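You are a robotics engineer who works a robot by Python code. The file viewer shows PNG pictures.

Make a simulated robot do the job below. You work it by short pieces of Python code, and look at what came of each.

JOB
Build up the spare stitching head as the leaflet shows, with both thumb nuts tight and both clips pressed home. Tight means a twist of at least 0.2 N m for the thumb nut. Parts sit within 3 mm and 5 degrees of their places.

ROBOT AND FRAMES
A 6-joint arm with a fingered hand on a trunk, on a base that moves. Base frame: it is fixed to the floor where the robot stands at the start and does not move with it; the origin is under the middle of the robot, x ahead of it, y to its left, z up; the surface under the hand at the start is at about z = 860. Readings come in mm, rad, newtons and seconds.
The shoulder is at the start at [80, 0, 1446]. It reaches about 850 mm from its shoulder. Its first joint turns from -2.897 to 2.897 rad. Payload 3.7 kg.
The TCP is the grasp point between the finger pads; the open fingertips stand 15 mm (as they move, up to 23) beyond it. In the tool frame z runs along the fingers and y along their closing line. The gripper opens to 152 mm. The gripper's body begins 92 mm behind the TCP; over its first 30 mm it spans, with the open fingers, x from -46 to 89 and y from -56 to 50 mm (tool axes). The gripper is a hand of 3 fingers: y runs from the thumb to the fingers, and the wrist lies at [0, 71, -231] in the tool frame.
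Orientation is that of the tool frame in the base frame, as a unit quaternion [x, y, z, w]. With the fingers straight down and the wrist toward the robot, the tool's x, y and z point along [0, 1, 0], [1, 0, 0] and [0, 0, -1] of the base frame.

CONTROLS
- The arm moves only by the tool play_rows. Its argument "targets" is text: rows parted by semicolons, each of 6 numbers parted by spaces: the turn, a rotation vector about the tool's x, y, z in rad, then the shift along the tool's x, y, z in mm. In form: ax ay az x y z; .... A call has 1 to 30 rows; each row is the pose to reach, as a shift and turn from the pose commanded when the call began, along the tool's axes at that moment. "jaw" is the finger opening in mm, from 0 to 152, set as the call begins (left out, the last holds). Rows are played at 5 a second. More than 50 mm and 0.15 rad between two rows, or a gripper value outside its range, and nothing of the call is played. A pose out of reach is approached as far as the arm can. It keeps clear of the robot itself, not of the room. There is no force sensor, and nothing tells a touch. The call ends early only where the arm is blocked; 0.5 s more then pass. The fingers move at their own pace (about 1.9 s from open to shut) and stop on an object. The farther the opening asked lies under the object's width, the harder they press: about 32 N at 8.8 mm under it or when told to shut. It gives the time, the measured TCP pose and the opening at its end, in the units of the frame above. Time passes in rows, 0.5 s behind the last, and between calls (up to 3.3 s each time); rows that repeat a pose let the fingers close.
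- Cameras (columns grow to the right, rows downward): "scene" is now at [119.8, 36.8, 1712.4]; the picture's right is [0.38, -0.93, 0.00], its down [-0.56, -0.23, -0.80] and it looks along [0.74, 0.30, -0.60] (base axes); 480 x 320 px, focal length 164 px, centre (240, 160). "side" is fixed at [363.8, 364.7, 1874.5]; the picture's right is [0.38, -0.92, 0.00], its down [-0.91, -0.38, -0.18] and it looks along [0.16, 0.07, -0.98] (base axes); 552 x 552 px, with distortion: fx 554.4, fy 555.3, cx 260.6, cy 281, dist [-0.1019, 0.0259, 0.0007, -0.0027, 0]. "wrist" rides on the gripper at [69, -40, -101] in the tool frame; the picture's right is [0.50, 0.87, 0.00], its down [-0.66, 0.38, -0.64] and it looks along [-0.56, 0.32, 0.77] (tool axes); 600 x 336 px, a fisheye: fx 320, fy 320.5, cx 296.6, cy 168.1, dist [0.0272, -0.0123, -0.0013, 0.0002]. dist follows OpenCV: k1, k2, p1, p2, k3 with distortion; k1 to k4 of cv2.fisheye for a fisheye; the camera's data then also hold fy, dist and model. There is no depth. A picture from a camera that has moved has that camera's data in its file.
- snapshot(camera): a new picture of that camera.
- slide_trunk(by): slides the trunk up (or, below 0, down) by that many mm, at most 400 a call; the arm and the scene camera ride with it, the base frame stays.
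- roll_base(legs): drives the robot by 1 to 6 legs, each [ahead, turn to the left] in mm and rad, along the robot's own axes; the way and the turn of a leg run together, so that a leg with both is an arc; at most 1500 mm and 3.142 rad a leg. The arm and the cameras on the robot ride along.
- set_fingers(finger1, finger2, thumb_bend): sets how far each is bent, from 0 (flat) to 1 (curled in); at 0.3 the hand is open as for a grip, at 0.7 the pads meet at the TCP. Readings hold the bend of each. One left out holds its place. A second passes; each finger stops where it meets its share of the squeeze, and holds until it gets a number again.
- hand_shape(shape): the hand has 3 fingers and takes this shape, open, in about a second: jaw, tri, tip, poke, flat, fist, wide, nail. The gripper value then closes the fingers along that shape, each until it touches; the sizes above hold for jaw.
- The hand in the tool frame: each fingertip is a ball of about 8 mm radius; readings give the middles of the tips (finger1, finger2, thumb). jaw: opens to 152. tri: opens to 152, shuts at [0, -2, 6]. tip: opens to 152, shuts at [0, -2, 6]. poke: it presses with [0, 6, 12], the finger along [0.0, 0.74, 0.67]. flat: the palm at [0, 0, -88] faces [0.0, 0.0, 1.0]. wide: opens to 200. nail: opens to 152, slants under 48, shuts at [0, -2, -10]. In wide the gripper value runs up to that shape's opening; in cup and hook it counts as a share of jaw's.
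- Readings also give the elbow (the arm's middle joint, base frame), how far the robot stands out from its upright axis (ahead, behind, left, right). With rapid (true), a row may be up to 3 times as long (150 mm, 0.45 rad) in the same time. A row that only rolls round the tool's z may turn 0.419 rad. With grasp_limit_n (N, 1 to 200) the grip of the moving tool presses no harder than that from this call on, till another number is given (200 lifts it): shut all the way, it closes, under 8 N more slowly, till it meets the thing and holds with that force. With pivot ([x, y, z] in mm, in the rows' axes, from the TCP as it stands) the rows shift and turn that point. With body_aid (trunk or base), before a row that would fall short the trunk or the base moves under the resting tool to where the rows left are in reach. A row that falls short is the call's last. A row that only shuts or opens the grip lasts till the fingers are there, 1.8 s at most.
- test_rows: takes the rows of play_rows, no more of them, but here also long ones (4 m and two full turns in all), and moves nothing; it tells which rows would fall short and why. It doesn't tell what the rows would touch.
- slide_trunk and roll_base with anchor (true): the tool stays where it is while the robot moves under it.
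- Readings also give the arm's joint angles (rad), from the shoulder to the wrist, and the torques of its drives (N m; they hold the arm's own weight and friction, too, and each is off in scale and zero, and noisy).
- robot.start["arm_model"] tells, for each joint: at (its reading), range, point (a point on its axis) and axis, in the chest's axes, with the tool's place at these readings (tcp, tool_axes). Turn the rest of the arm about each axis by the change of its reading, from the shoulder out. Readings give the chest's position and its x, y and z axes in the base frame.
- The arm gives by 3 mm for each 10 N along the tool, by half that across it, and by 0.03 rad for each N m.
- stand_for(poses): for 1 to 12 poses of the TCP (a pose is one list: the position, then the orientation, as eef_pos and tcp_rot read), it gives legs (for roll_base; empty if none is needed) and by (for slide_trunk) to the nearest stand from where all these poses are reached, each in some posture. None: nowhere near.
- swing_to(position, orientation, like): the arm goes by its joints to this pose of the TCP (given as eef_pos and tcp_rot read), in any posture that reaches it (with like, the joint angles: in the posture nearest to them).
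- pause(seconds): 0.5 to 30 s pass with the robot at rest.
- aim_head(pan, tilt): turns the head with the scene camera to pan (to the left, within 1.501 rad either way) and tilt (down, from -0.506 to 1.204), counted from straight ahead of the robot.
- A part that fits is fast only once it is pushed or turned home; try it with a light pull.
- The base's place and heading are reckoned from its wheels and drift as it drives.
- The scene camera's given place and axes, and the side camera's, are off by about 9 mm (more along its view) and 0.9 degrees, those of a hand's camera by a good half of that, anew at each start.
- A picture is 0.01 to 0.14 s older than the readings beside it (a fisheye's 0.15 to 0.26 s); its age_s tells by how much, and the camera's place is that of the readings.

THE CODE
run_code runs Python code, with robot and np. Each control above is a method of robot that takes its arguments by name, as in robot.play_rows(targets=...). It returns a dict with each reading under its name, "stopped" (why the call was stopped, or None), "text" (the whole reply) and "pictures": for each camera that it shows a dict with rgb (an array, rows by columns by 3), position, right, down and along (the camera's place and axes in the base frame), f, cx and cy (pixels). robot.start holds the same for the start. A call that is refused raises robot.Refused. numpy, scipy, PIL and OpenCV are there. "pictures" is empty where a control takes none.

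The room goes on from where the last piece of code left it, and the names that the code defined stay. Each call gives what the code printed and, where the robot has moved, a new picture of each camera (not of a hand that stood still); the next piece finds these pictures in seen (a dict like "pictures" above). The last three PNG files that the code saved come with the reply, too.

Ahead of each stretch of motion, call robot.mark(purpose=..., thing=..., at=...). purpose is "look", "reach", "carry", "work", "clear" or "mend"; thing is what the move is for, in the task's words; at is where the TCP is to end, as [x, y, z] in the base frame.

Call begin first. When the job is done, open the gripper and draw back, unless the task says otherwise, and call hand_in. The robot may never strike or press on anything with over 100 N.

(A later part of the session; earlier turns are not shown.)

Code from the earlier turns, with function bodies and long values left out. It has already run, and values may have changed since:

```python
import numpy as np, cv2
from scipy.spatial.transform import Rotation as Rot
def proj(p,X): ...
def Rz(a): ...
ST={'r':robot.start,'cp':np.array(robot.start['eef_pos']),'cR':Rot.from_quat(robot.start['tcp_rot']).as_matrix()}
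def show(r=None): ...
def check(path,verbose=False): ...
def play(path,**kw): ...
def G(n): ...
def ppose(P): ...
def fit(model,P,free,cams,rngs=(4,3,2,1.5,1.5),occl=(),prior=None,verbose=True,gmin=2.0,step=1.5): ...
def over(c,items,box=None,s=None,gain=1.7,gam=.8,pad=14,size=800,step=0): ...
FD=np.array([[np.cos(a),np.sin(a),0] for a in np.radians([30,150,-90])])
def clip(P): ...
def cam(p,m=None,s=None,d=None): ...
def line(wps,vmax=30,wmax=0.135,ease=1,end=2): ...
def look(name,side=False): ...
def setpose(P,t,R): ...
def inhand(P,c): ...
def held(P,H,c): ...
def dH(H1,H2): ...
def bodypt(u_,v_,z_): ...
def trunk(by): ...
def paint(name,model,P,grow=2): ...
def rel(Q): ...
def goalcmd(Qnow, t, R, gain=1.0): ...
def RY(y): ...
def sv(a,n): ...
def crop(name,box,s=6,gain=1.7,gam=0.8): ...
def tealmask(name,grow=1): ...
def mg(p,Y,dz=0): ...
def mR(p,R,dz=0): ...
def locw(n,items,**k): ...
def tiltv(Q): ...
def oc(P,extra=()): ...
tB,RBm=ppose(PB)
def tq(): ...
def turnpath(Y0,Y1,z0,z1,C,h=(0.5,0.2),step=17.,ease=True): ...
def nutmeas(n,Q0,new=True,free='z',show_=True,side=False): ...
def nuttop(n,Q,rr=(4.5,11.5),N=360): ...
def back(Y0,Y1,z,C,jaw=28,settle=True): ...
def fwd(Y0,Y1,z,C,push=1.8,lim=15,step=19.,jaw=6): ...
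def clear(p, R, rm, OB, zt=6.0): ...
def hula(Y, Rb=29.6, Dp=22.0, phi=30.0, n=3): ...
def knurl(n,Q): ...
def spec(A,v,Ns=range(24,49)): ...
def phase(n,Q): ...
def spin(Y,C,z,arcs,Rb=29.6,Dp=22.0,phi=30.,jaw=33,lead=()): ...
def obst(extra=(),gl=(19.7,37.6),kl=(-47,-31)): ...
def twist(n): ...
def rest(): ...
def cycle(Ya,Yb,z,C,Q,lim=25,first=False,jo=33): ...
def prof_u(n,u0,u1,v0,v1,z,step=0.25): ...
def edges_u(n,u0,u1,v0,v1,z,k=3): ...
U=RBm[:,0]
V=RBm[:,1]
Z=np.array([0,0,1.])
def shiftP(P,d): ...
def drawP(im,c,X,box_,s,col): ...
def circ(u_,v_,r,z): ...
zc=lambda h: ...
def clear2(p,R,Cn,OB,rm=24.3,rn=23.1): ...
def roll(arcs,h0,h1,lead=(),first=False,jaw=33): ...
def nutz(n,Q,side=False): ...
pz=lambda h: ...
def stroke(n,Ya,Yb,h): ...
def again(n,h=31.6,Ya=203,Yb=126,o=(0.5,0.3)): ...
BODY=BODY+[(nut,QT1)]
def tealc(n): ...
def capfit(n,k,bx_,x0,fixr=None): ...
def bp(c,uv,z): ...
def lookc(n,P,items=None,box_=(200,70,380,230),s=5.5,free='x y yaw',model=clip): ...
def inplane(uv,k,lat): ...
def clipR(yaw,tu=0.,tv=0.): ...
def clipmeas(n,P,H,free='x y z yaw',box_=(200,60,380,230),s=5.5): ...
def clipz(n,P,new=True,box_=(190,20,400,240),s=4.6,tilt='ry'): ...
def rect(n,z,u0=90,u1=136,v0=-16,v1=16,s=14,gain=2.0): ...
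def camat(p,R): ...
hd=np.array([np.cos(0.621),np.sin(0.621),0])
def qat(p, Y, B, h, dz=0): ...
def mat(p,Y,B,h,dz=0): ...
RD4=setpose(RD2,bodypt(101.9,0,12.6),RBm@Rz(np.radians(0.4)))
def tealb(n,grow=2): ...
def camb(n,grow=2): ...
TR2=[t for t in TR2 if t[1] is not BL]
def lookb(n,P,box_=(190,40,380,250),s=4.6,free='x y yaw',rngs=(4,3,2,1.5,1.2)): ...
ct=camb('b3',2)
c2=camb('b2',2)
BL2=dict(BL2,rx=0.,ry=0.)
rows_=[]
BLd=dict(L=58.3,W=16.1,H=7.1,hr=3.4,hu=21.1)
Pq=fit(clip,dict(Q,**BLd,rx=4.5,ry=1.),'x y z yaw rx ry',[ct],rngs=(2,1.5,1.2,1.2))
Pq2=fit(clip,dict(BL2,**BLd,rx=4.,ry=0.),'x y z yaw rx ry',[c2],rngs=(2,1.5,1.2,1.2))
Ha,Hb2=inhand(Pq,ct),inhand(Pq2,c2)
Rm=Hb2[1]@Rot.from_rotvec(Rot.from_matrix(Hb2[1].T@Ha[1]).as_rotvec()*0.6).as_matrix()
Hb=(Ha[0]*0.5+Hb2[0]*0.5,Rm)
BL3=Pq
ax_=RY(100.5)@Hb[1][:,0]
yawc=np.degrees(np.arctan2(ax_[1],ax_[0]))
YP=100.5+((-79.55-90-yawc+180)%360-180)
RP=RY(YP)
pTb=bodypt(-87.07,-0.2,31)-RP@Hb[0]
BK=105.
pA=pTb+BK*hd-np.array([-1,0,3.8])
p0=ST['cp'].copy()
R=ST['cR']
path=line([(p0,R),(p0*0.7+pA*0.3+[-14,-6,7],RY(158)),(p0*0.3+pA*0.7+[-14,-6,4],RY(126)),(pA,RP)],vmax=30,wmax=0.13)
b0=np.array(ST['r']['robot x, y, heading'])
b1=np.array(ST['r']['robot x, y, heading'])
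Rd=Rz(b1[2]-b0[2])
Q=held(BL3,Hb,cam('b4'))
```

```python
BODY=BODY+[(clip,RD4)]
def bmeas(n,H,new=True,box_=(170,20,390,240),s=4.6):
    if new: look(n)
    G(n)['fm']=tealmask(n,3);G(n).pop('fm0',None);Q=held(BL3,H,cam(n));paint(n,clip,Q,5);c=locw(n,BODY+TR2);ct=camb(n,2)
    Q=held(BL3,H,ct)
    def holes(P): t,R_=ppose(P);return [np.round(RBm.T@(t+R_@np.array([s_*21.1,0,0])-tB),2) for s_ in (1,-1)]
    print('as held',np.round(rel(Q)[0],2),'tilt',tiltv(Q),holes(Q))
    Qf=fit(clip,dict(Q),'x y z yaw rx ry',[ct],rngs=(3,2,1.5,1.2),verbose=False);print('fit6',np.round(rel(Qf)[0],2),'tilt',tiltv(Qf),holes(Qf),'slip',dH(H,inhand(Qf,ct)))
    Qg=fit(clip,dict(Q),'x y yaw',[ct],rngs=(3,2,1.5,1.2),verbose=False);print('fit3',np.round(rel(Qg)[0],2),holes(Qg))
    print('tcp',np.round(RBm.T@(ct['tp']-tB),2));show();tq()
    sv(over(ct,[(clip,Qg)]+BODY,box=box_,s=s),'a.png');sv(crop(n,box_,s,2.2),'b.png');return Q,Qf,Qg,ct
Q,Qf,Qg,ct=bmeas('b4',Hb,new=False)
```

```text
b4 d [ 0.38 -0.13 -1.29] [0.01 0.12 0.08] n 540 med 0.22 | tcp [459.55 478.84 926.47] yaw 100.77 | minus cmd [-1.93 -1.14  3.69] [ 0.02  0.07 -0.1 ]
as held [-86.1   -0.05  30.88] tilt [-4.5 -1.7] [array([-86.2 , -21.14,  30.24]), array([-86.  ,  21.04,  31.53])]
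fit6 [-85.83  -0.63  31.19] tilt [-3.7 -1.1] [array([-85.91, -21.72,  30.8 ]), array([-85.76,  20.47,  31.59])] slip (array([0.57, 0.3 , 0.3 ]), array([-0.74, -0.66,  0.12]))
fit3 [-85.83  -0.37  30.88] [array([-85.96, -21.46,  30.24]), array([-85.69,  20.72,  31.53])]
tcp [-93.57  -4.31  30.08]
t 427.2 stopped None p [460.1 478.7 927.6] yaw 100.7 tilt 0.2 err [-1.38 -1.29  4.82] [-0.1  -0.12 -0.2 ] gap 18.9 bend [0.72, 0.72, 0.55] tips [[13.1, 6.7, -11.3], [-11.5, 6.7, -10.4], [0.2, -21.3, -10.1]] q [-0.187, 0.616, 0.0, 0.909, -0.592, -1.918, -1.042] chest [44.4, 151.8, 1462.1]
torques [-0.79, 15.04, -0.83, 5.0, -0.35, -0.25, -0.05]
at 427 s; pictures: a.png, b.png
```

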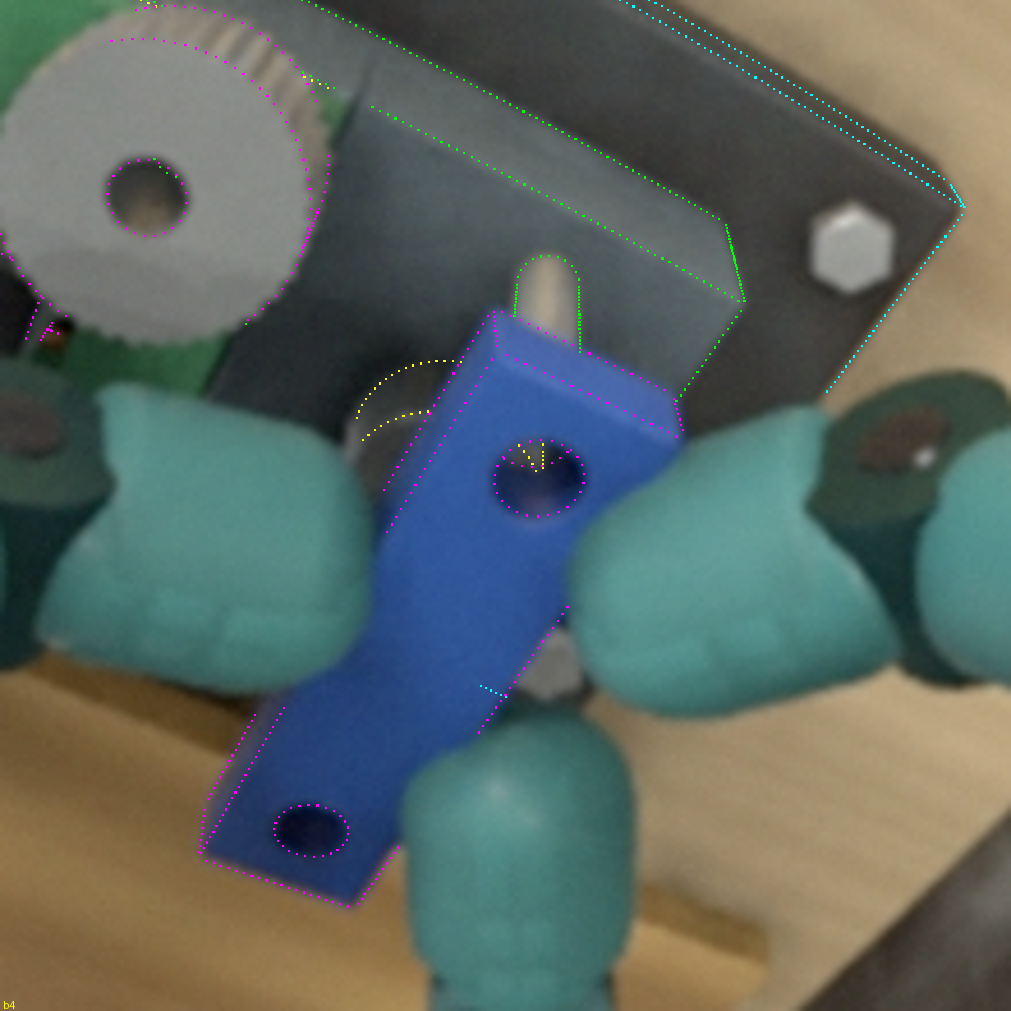

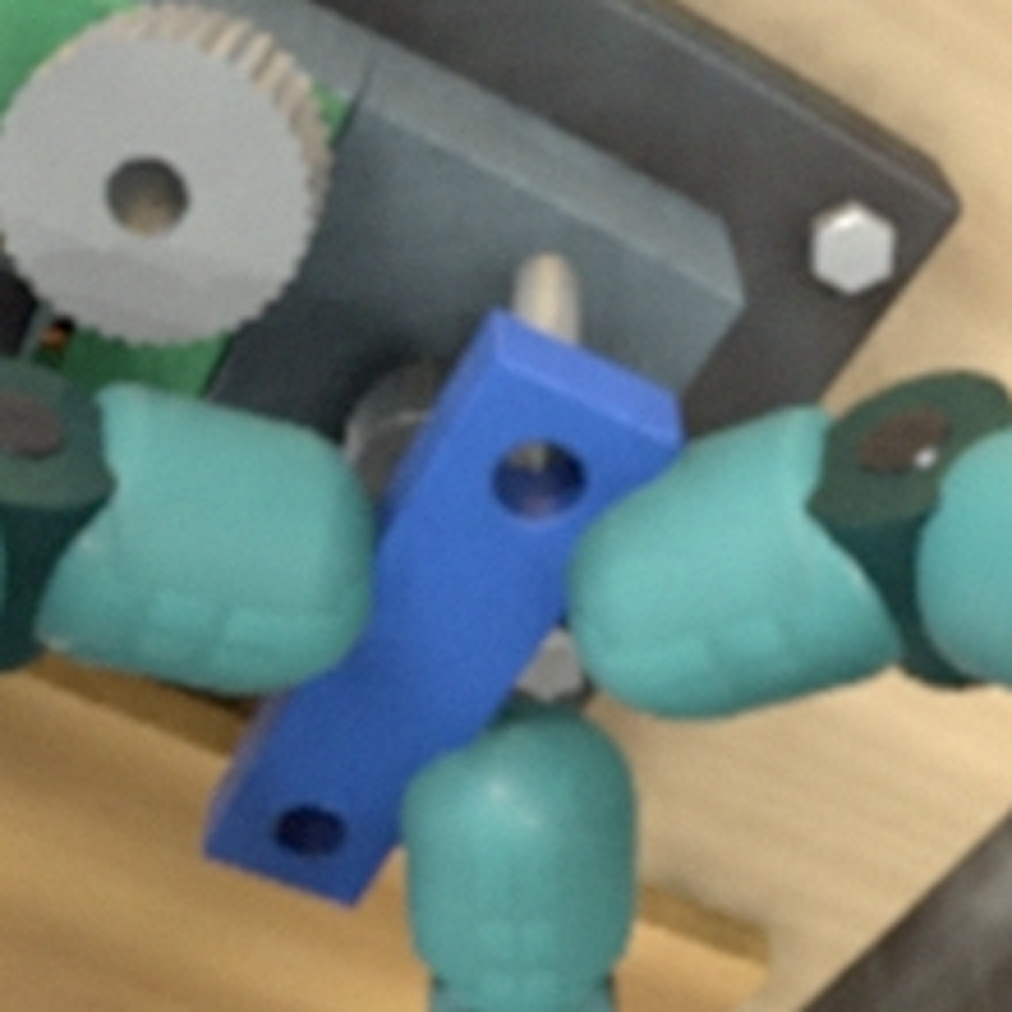

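```python
Hf,Hg=inhand(Qf,ct),inhand(Qg,ct)
Hb=((Hf[0]+Hg[0])/2,Hg[1]@Rot.from_rotvec(Rot.from_matrix(Hg[1].T@Hf[1]).as_rotvec()*0.5).as_matrix())
Qn=held(BL3,Hb,ct);t0,R0=ppose(Qn);dR=Rot.from_rotvec(RBm@np.radians([-1.2,0,0.27])).as_matrix()
pc,Rc=goalcmd(Qn,bodypt(-87.07,-0.2,22.2),dR@R0);print(pc-ST['cp'],mR(pc,Rc),mR(pc-[0,0,6],Rc))
p0=ST['cp'].copy();play([(p0+(pc-p0)*[1,1,0.55],Rc),(pc,Rc)]);rest();Q,Qf,Qg,ct=bmeas('b5',Hb)
```

```text
[-0.07  1.24 -8.8 ] 0.162 0.19
b5 d [-0.66  0.16  0.3 ] [0.26 0.04 0.12] n 516 med 0.22 | tcp [458.58 480.16 918.22] yaw 100.80 | minus cmd [-2.83 -1.07  4.24] [ 0.05  0.02 -0.34]
as held [-87.3   -1.19  22.71] tilt [-4.1 -0.2] [array([-87.4 , -22.29,  22.61]), array([-87.21,  19.91,  22.8 ])]
fit6 [-87.24  -1.53  23.13] tilt [-3.8  0.6] [array([-87.3 , -22.63,  23.34]), array([-87.18,  19.57,  22.93])] slip (array([0.34, 0.1 , 0.42]), array([-0.27, -0.82,  0.15]))
fit3 [-87.31  -1.18  22.71] [array([-87.44, -22.28,  22.61]), array([-87.19,  19.92,  22.8 ])]
tcp [-95.04  -5.02  21.83]
t 428.6 stopped None p [459.7 481.2 919.3] yaw 100.8 tilt 1.2 err [-1.71 -0.02  5.32] [-0.12 -0.06 -0.35] gap 18.9 bend [0.72, 0.72, 0.55] tips [[12.3, 7.5, -9.8], [-11.5, 6.7, -10.4], [0.2, -21.3, -10.1]] q [-0.185, 0.648, 0.0, 0.819, -0.572, -1.881, -1.021] chest [45.7, 151.7, 1462.4]
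torques [-0.79, 14.97, -1.24, 5.1, -0.35, -0.24, -0.11]
at 429 s; pictures: scene, wrist, side, a.png, b.png
```

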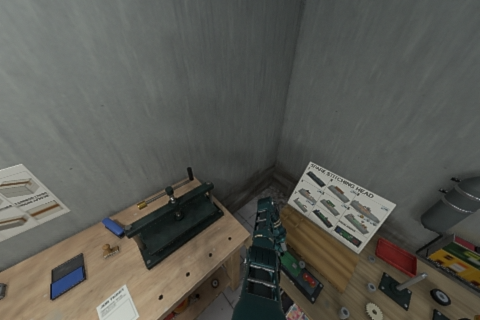

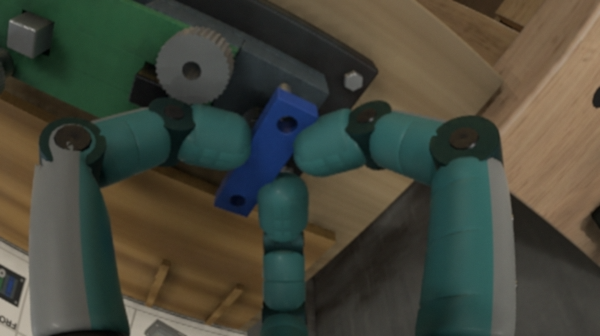

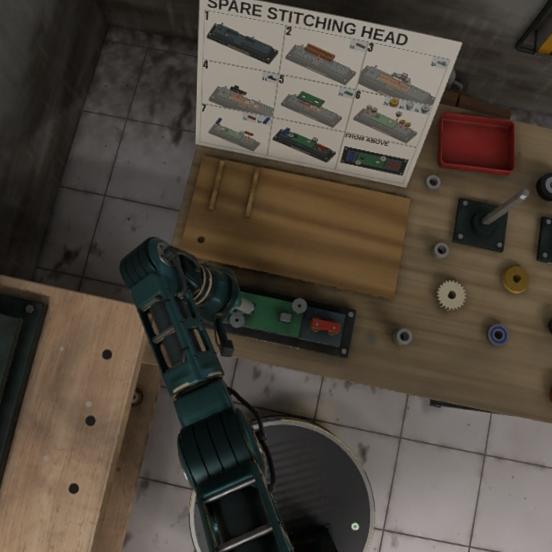

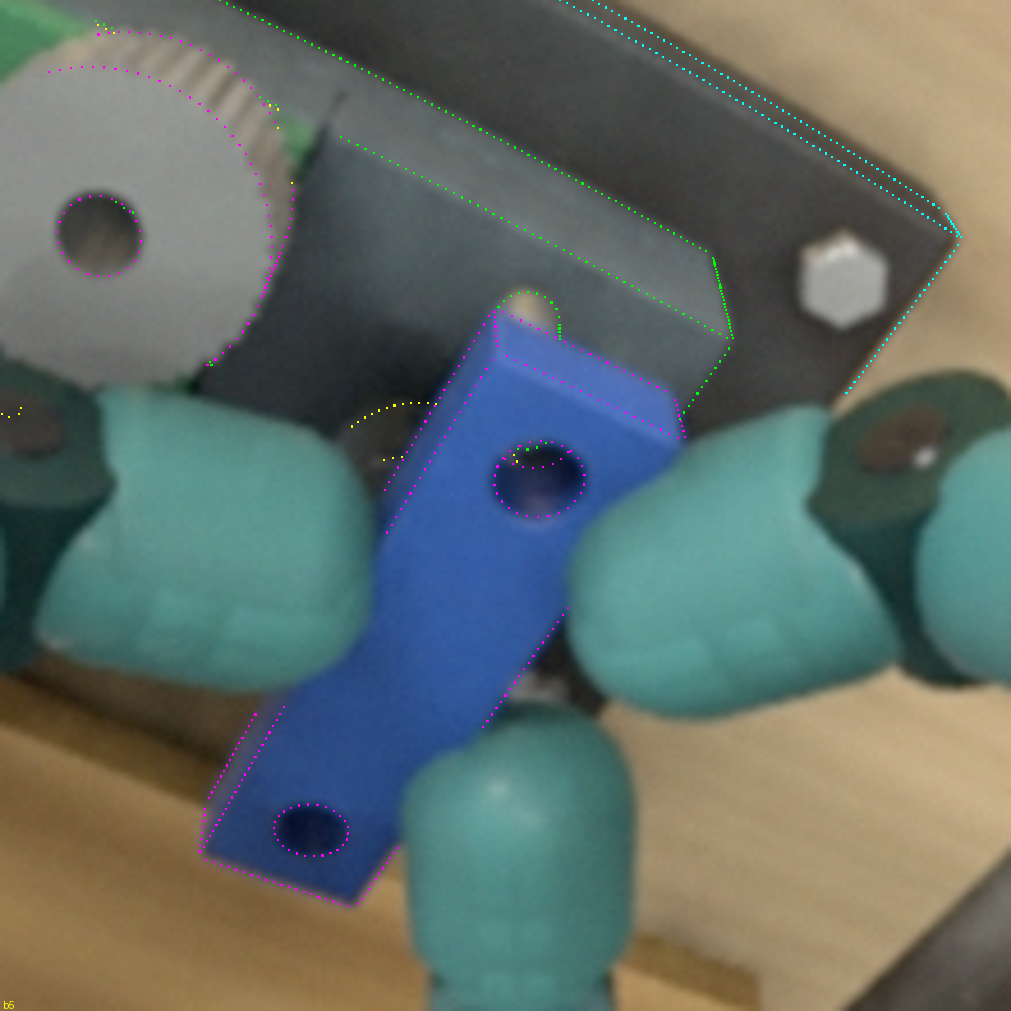

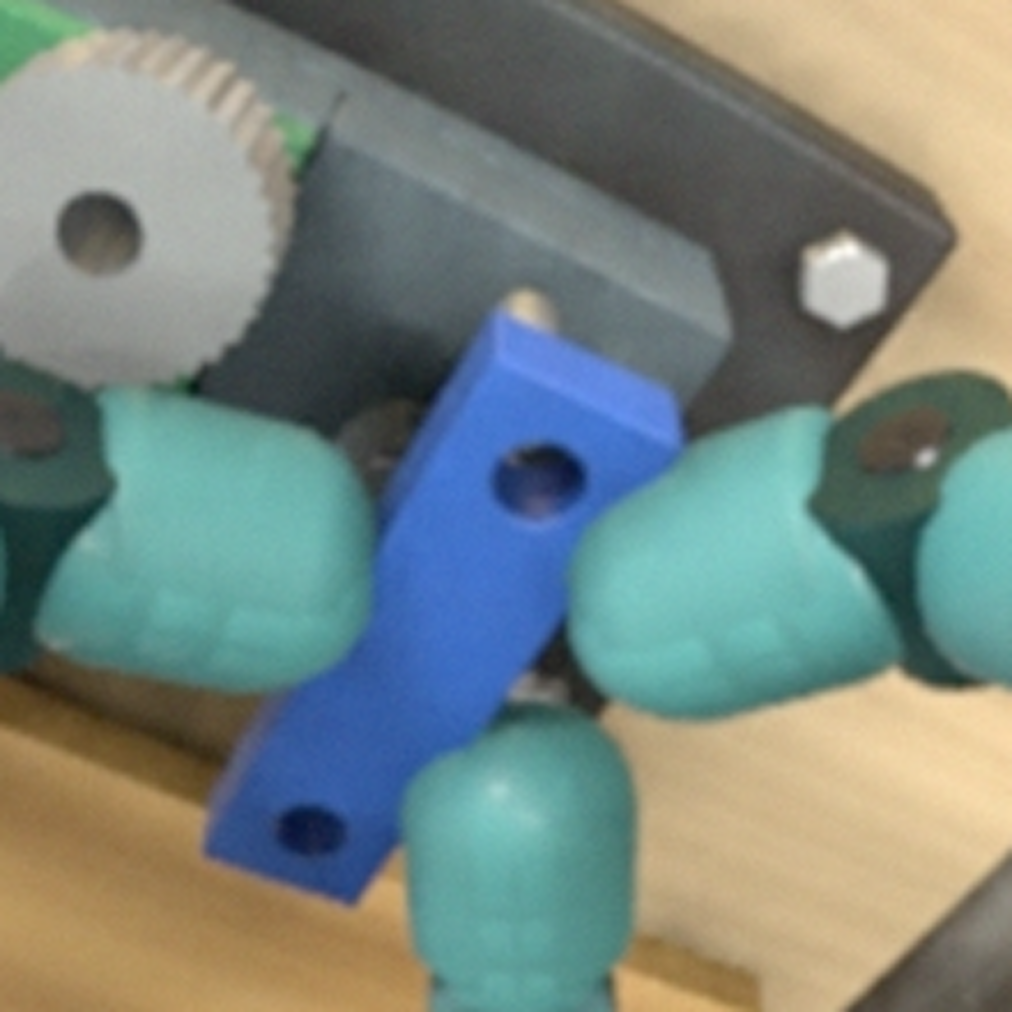

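```python
d=RBm@np.array([0.2,1.05,0]);p0=ST['cp'].copy();R=ST['cR']
play([(p0+d-0.8*Z,R),(p0+d-2.2*Z,R),(p0+d-3.8*Z,R)]);rest();Q,Qf,Qg,ct=bmeas('b6',Hb)
```

```text
b6 d [-1.26  0.4  -0.56] [0.3  0.04 0.15] n 501 med 0.22 | tcp [459.86 479.85 913.82] yaw 100.81 | minus cmd [-2.62 -1.37  3.64] [-0.04  0.03 -0.33]
as held [-86.77   0.02  18.31] tilt [-4.2 -0.2] [array([-86.86, -21.08,  18.23]), array([-86.68,  21.12,  18.4 ])]
fit6 [-86.64  -0.36  18.86] tilt [-4.  1.] [array([-86.69, -21.45,  19.24]), array([-86.59,  20.74,  18.49])] slip (array([0.37, 0.16, 0.54]), array([-0.12, -1.24,  0.2 ]))
fit3 [-86.75   0.14  18.31] [array([-86.91, -20.96,  18.23]), array([-86.6 ,  21.24,  18.4 ])]
tcp [-94.5   -3.82  17.42]
t 430.2 stopped None p [461.2 480.6 913.7] yaw 100.8 tilt 1.2 err [-1.28 -0.62  3.52] [-0.12 -0.06 -0.35] gap 19.1 bend [0.72, 0.72, 0.55] tips [[12.7, 6.7, -11.0], [-11.5, 6.7, -10.4], [0.2, -21.3, -10.1]] q [-0.183, 0.654, 0.0, 0.785, -0.569, -1.859, -1.009] chest [45.7, 151.6, 1462.4]
torques [-0.27, 15.32, -1.19, 4.32, -0.24, -0.31, -0.07]
at 430 s; pictures: scene, wrist, side, a.png, b.png
```

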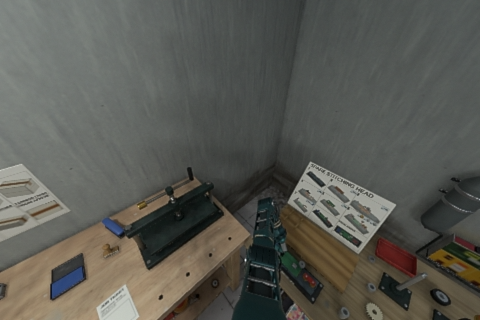

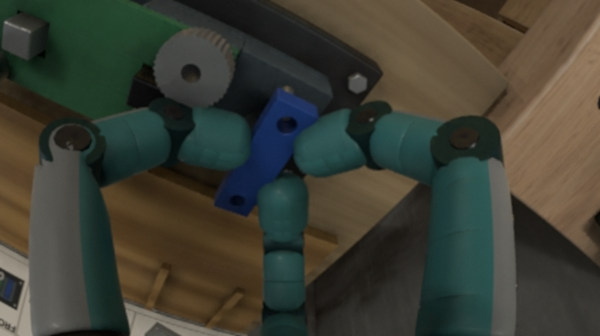

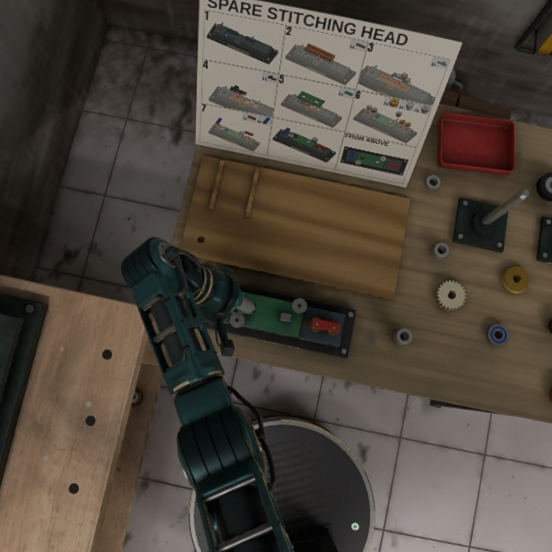

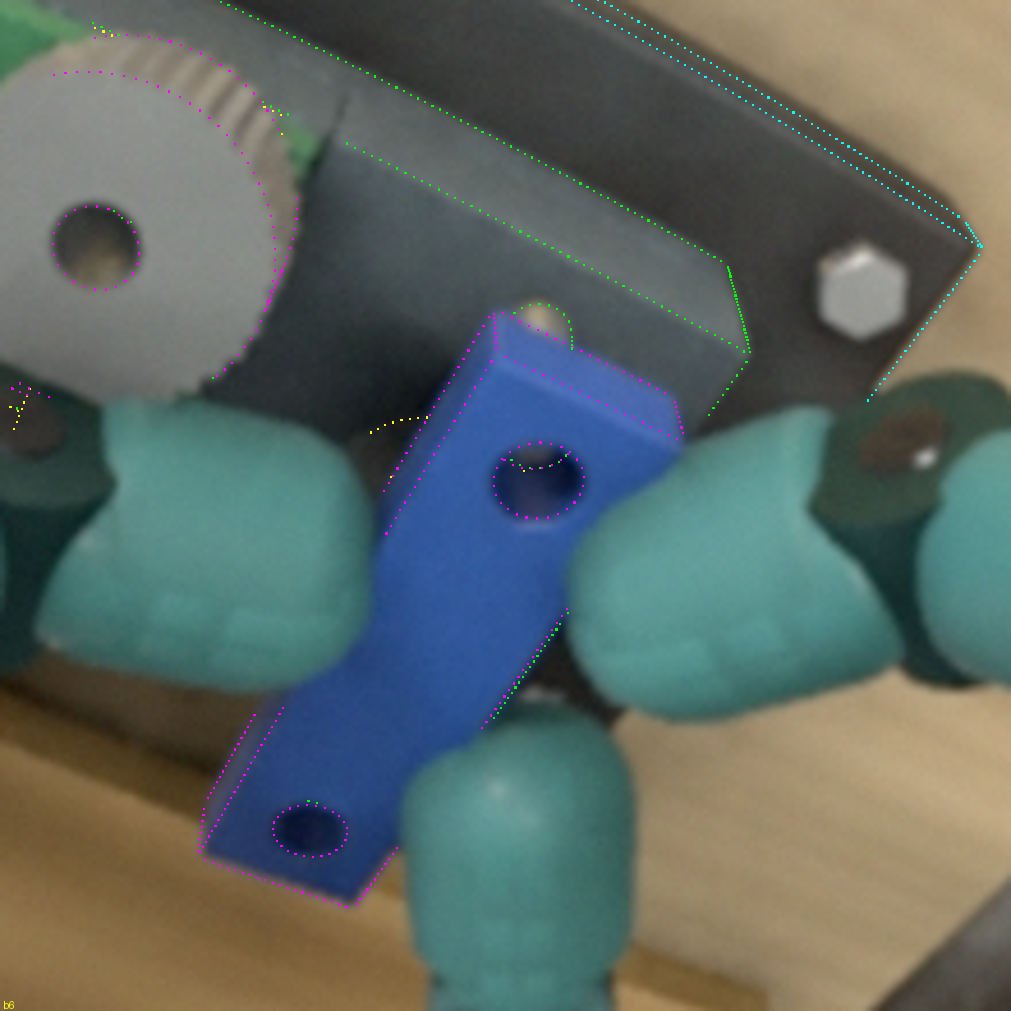

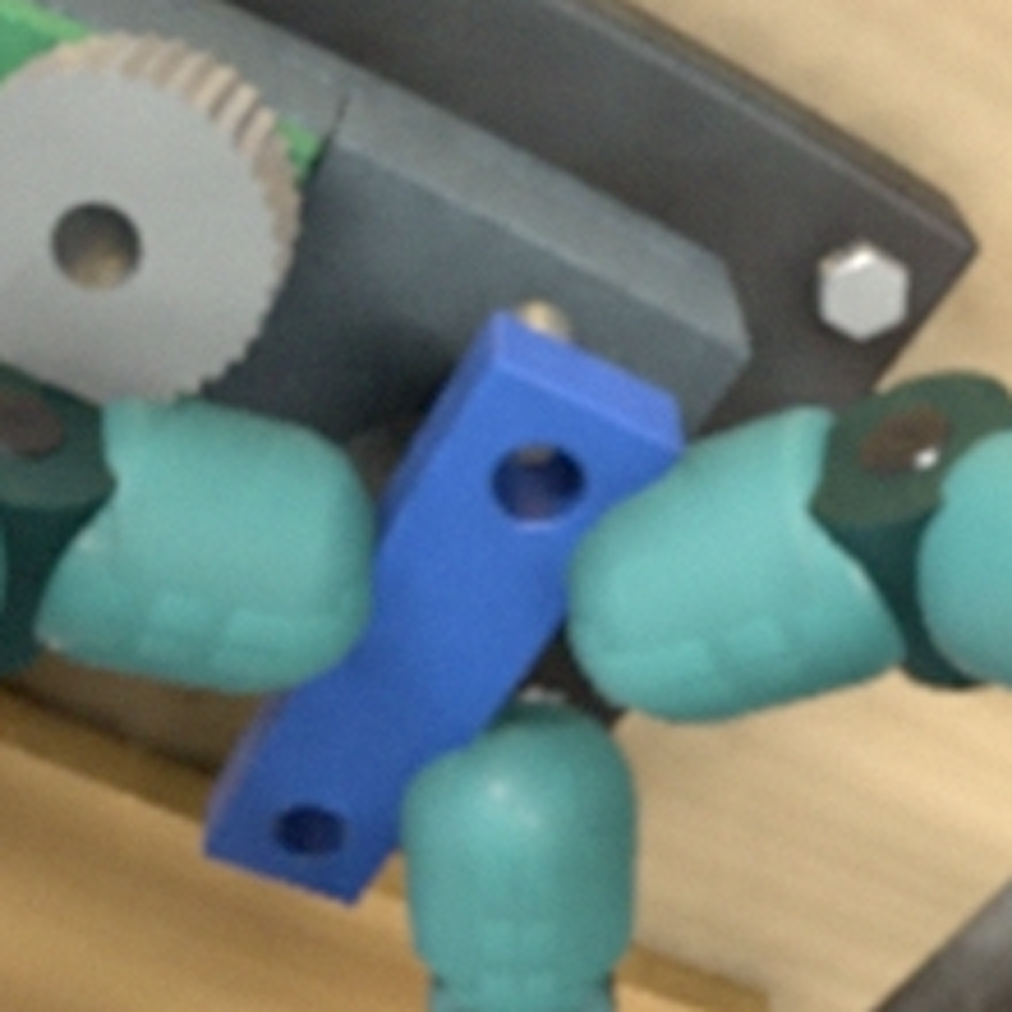

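```python
p0=ST['cp'].copy();R=ST['cR']
play([(p0+0.3*Z,R),(p0+0.8*Z,R)],jaw=32);rest()
BL4=setpose(BL3,bodypt(-87.07,-0.2,11),RBm@Rz(np.radians(-90)))
def bz(n,P,new=True,box_=(170,20,390,240),s=4.6):
    if new: look(n)
    G(n)['fm']=tealmask(n,3);G(n).pop('fm0',None);paint(n,clip,P,6);c=locw(n,BODY+TR2,verbose=False);ct=camb(n,2)
    Qz=fit(clip,dict(P),'z',[ct],rngs=(5,4,3,2,1.5,1.2),verbose=False);Qx=fit(clip,dict(Qz),'x y z yaw rx ry',[ct],rngs=(2,1.5,1.2),verbose=False)
    print(n,'tcp',np.round(RBm.T@(c['tp']-tB),2),'err',np.round(c['tp']-ST['cp'],2),'clip z %.2f'%rel(Qz)[0][2],'free',np.round(rel(Qx)[0],2),tiltv(Qx),'yaw %.1f'%Qx['yaw'])
    sv(over(ct,[(clip,Qz)]+BODY,box=box_,s=s),'a.png');sv(crop(n,box_,s,2.2),'b.png');return Qz,Qx,ct
Qz,Qx,ct=bz('b7',BL4);show()
```

```text
b7 tcp [-94.42  -3.97  18.27] err [-2.75 -1.48  3.69] clip z 11.45 free [-87.22  -0.13  11.11] [-0.5 -0.4] yaw -169.8
t 432.3 stopped None p [460.6 481.8 915.5] yaw 100.8 tilt 1.2 err [-1.88  0.58  4.52] [-0.12 -0.06 -0.35] gap 31.2 bend [0.67, 0.67, 0.53] tips [[20.9, 12.3, -9.8], [-20.8, 11.5, -9.4], [0.4, -23.7, -9.9]] q [-0.183, 0.654, 0.0, 0.792, -0.571, -1.864, -1.011] chest [45.6, 151.6, 1462.4]
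at 432 s; pictures: scene, wrist, side, a.png, b.png
```

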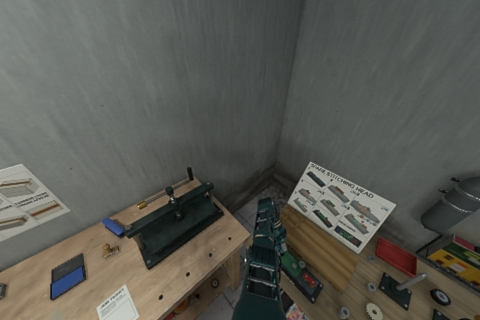

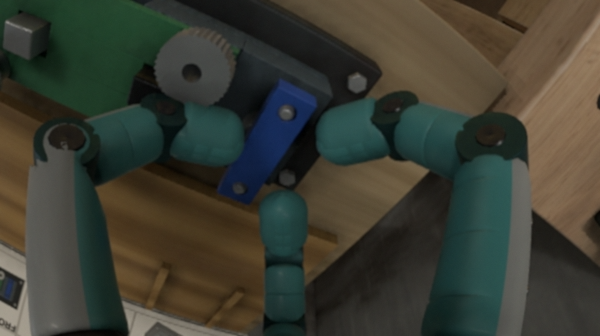

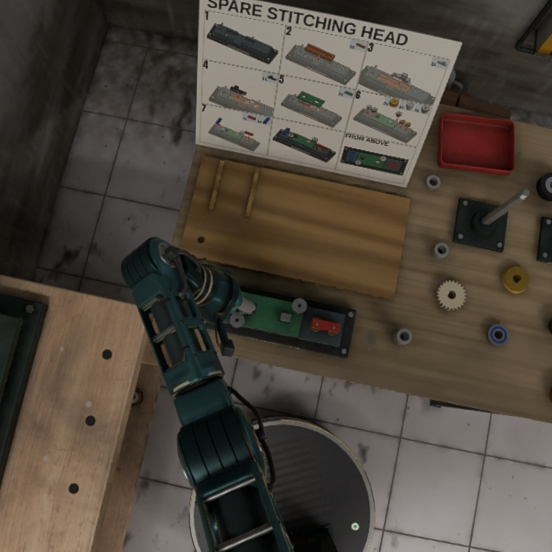

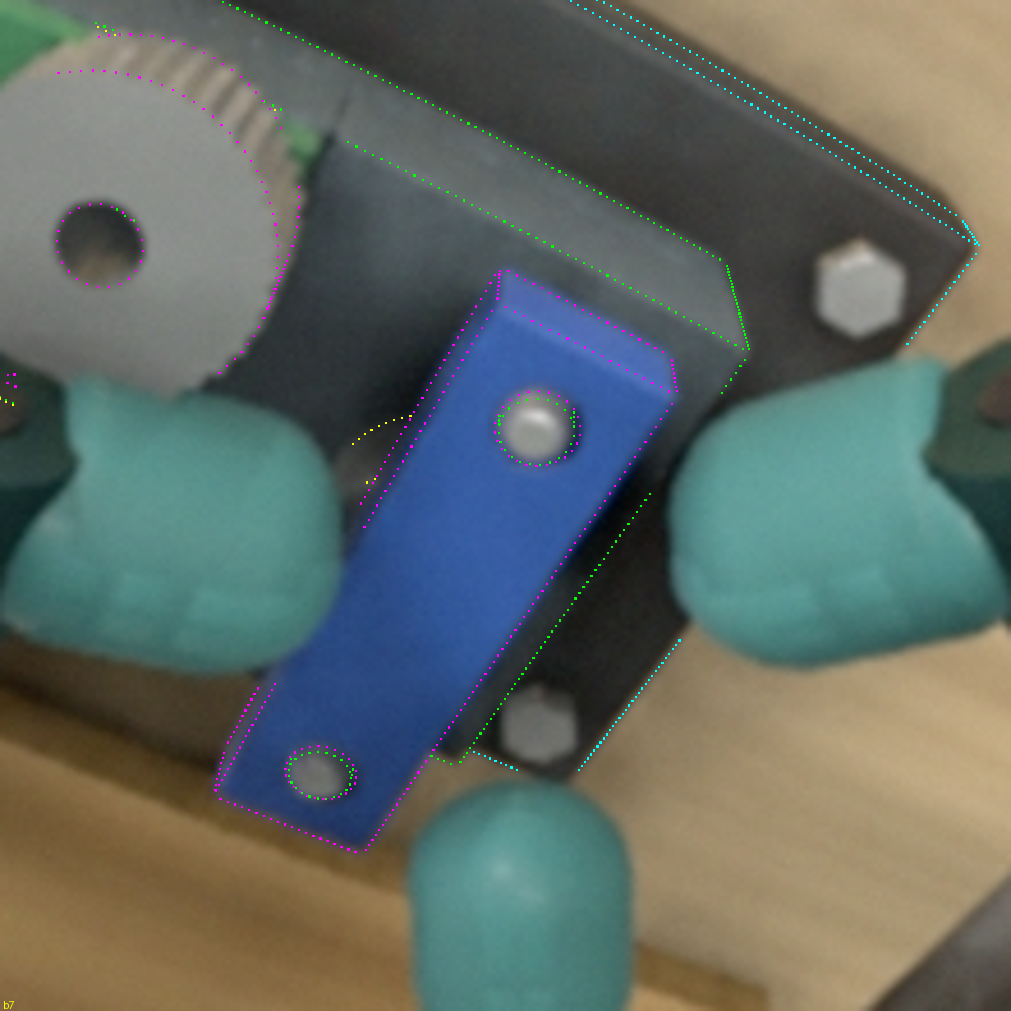

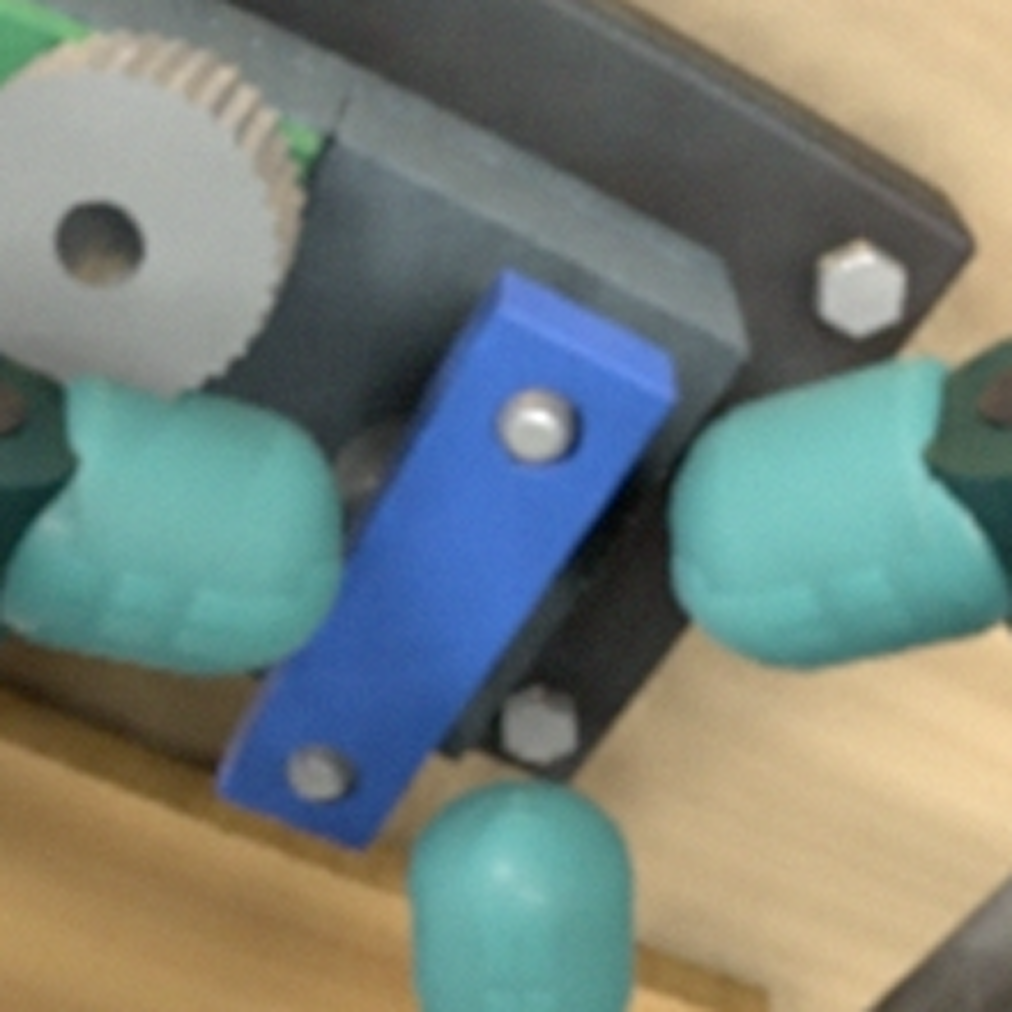

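```python
e=np.array([-2.4,-1.2,3.7])
for Y in (101,110,120,130):
    R=RY(Y);pp=bodypt(-87.07,-0.2,17.8)-26*(R@FD[2])-e;print(Y,np.round(RBm.T@(pp+e-tB),1),[mR(pp+[0,0,z],R) for z in (8,0,-10,-20,-26)])
```

```text
101 [-113.1   -0.4   17.8] [0.183, 0.226, 0.292, -9, -9]
110 [-112.7   -4.5   17.8] [0.204, 0.238, 0.284, 0.338, 0.377]
120 [-111.6   -8.9   17.8] [0.251, 0.279, 0.317, 0.359, 0.386]
130 [-109.7  -13.    17.8] [0.314, 0.34, 0.374, 0.41, 0.432]
at 432 s; pictures: none, as the robot has not moved
```

```python
R=RY(115);pp=bodypt(-87.07,-0.2,17.8)-26*(R@FD[2])-e;p0=ST['cp'].copy();R0=ST['cR']
robot.mark(purpose='work',thing='blue clip',at=[float(x) for x in pp])
path=[(p0+[0,0,5]+(pp-p0)*[0.1,0.1,0],RY(103)),((p0*0.35+pp*0.65)*[1,1,0]+[0,0,p0[2]+7],RY(110)),(pp+[0,0,4],R),(pp+[0,0,0.5],R),(pp-[0,0,2.5],R),(pp-[0,0,5],R)]
print(check(path));play(path,grasp_limit_n=200);rest();Qz,Qx,ct=bz('b8',dict(BL4,z=896.4+11.2));show();tq()
```

```text
0.15873236004979696
b8 tcp [-111.36   -6.64   17.29] err [-2.15 -2.05  8.19] clip z 12.00 free [-87.13  -0.17  11.9 ] [-0.5  0. ] yaw -169.3
t 434.2 stopped None p [454.5 496.8 913.9] yaw 114.6 tilt 0.6 err [-1.68 -1.16  8.4 ] [-0.53 -0.24 -0.4 ] gap 32.9 bend [0.67, 0.67, 0.53] tips [[20.9, 12.3, -9.8], [-20.8, 11.5, -9.4], [-0.9, -24.1, -10.2]] q [-0.241, 0.613, 0.0, 0.859, -0.646, -1.77, -1.171] chest [45.5, 150.2, 1462.4]
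torques [-1.57, 12.93, -0.56, 2.22, 0.57, 0.5, -0.07]
at 434 s; pictures: scene, wrist, side, a.png, b.png
```

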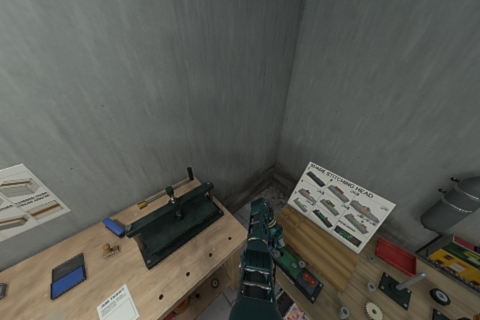

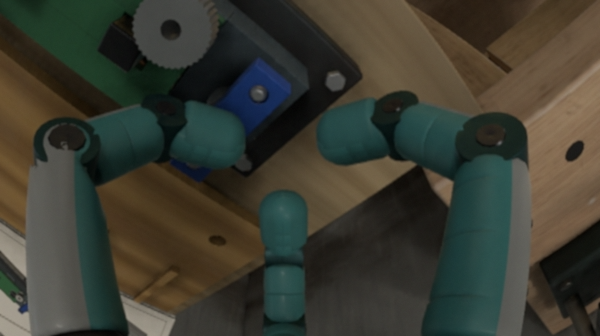

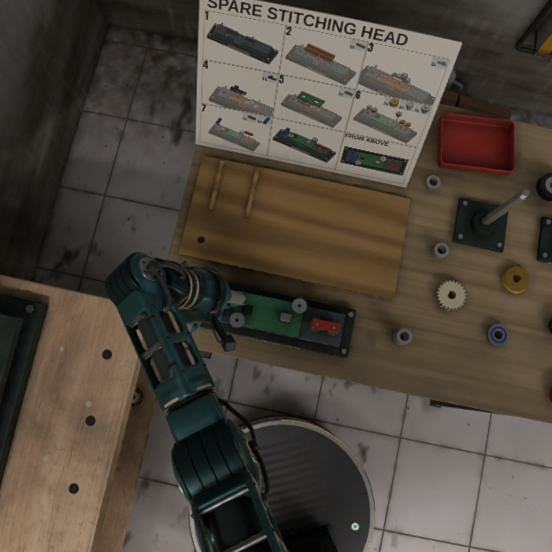

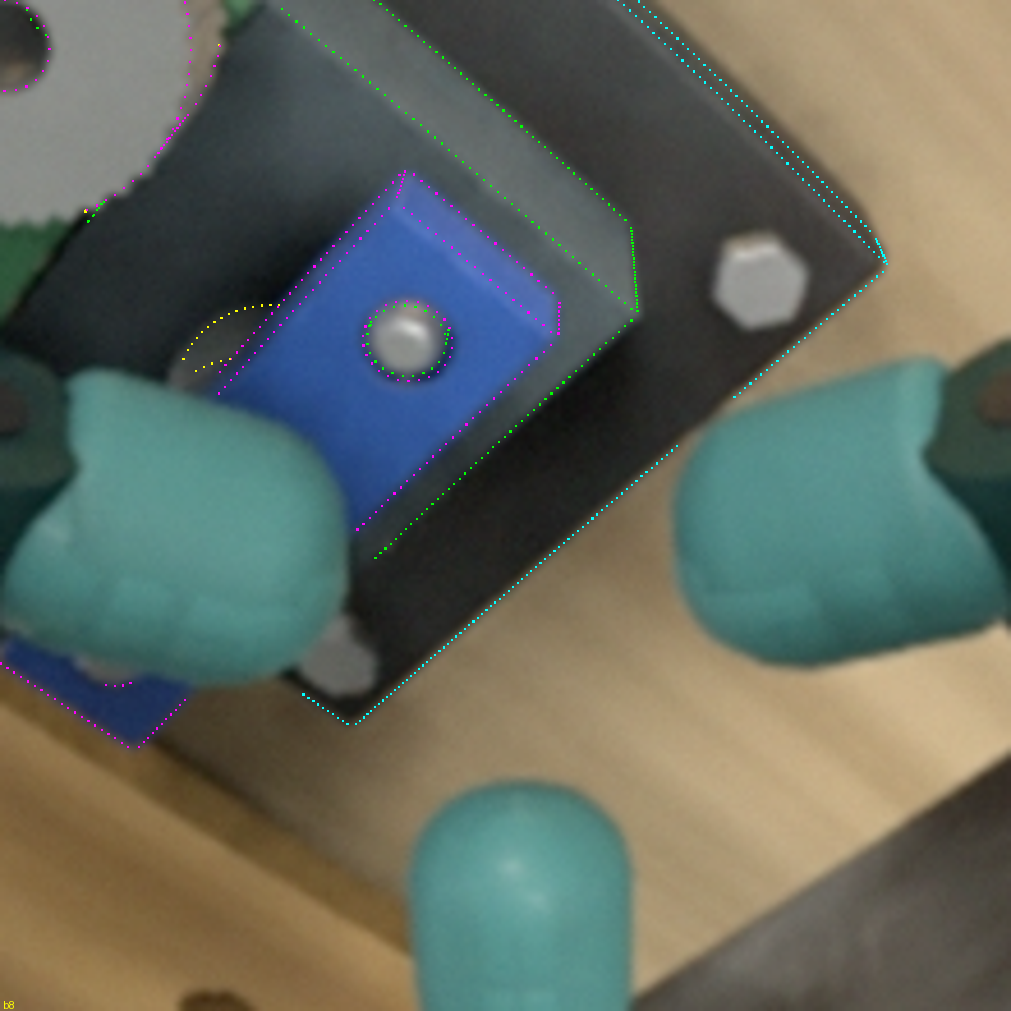

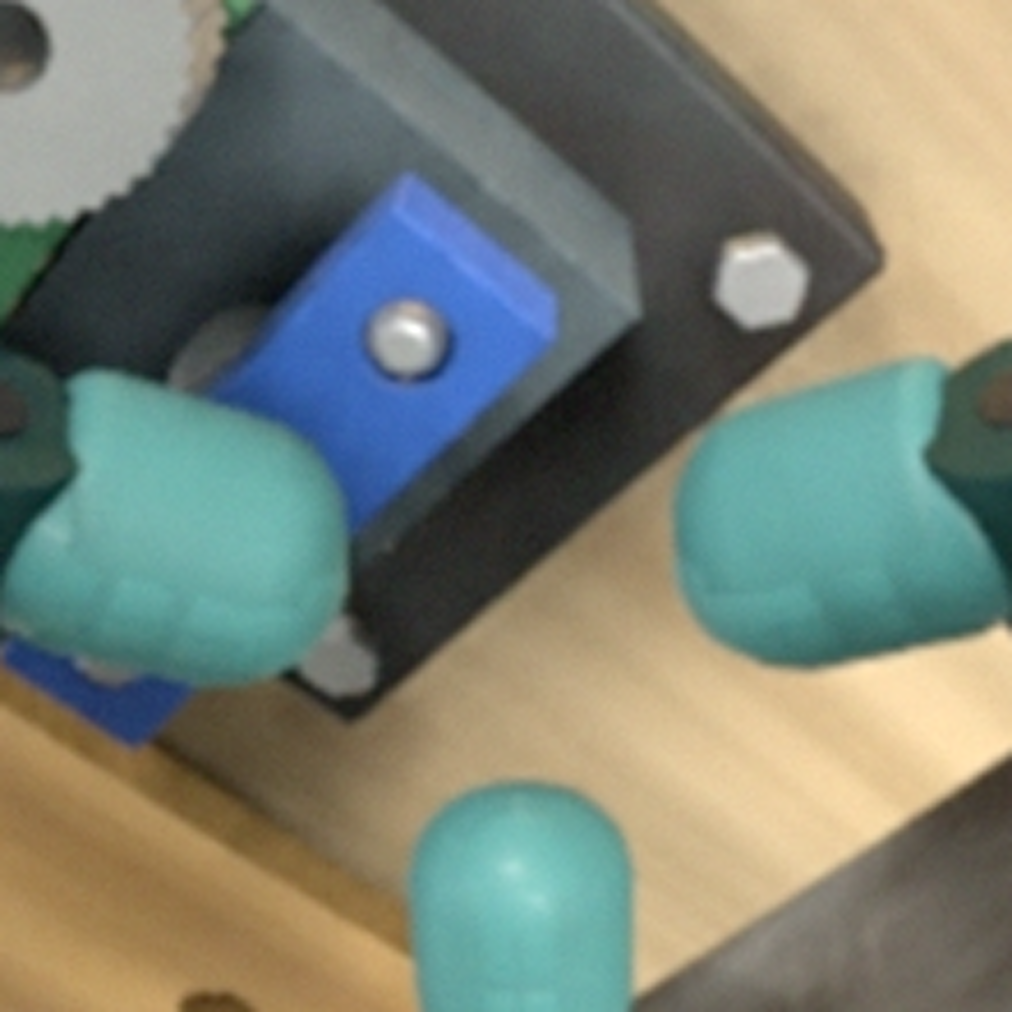

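```python
p0=ST['cp'].copy()
play([(p0-z*Z+z*0.15*V,R) for z in (2.5,5.5,8.5,11)]);rest();Qz,Qx,ct=bz('b9',dict(BL4,z=896.4+11.2));show();tq()
sv(np.hstack([rect(n,19,u0=-104,u1=-66,v0=-38,v1=36,s=11) for n in ('b7','b8','b9')]),'a.png')
```

```text
b9 tcp [-109.37   -5.87   15.43] err [-2.66 -4.16 17.33] clip z 11.77 free [-87.09  -0.22  11.82] [-0.2  0.2] yaw -169.3
t 436.0 stopped None p [455.4 495.1 913.3] yaw 114.3 tilt 1.3 err [-2.4  -3.16 18.8 ] [-0.97 -0.92 -0.65] gap 34.0 bend [0.67, 0.67, 0.54] tips [[20.9, 12.3, -9.8], [-20.8, 11.5, -9.4], [-0.2, -22.6, -12.0]] q [-0.243, 0.634, 0.0, 0.803, -0.654, -1.747, -1.145] chest [41.1, 148.0, 1462.5]
torques [-1.0, 5.82, -1.37, -2.08, 1.57, 2.35, 0.44]
at 436 s; pictures: scene, wrist, side, b.png, a.png
```

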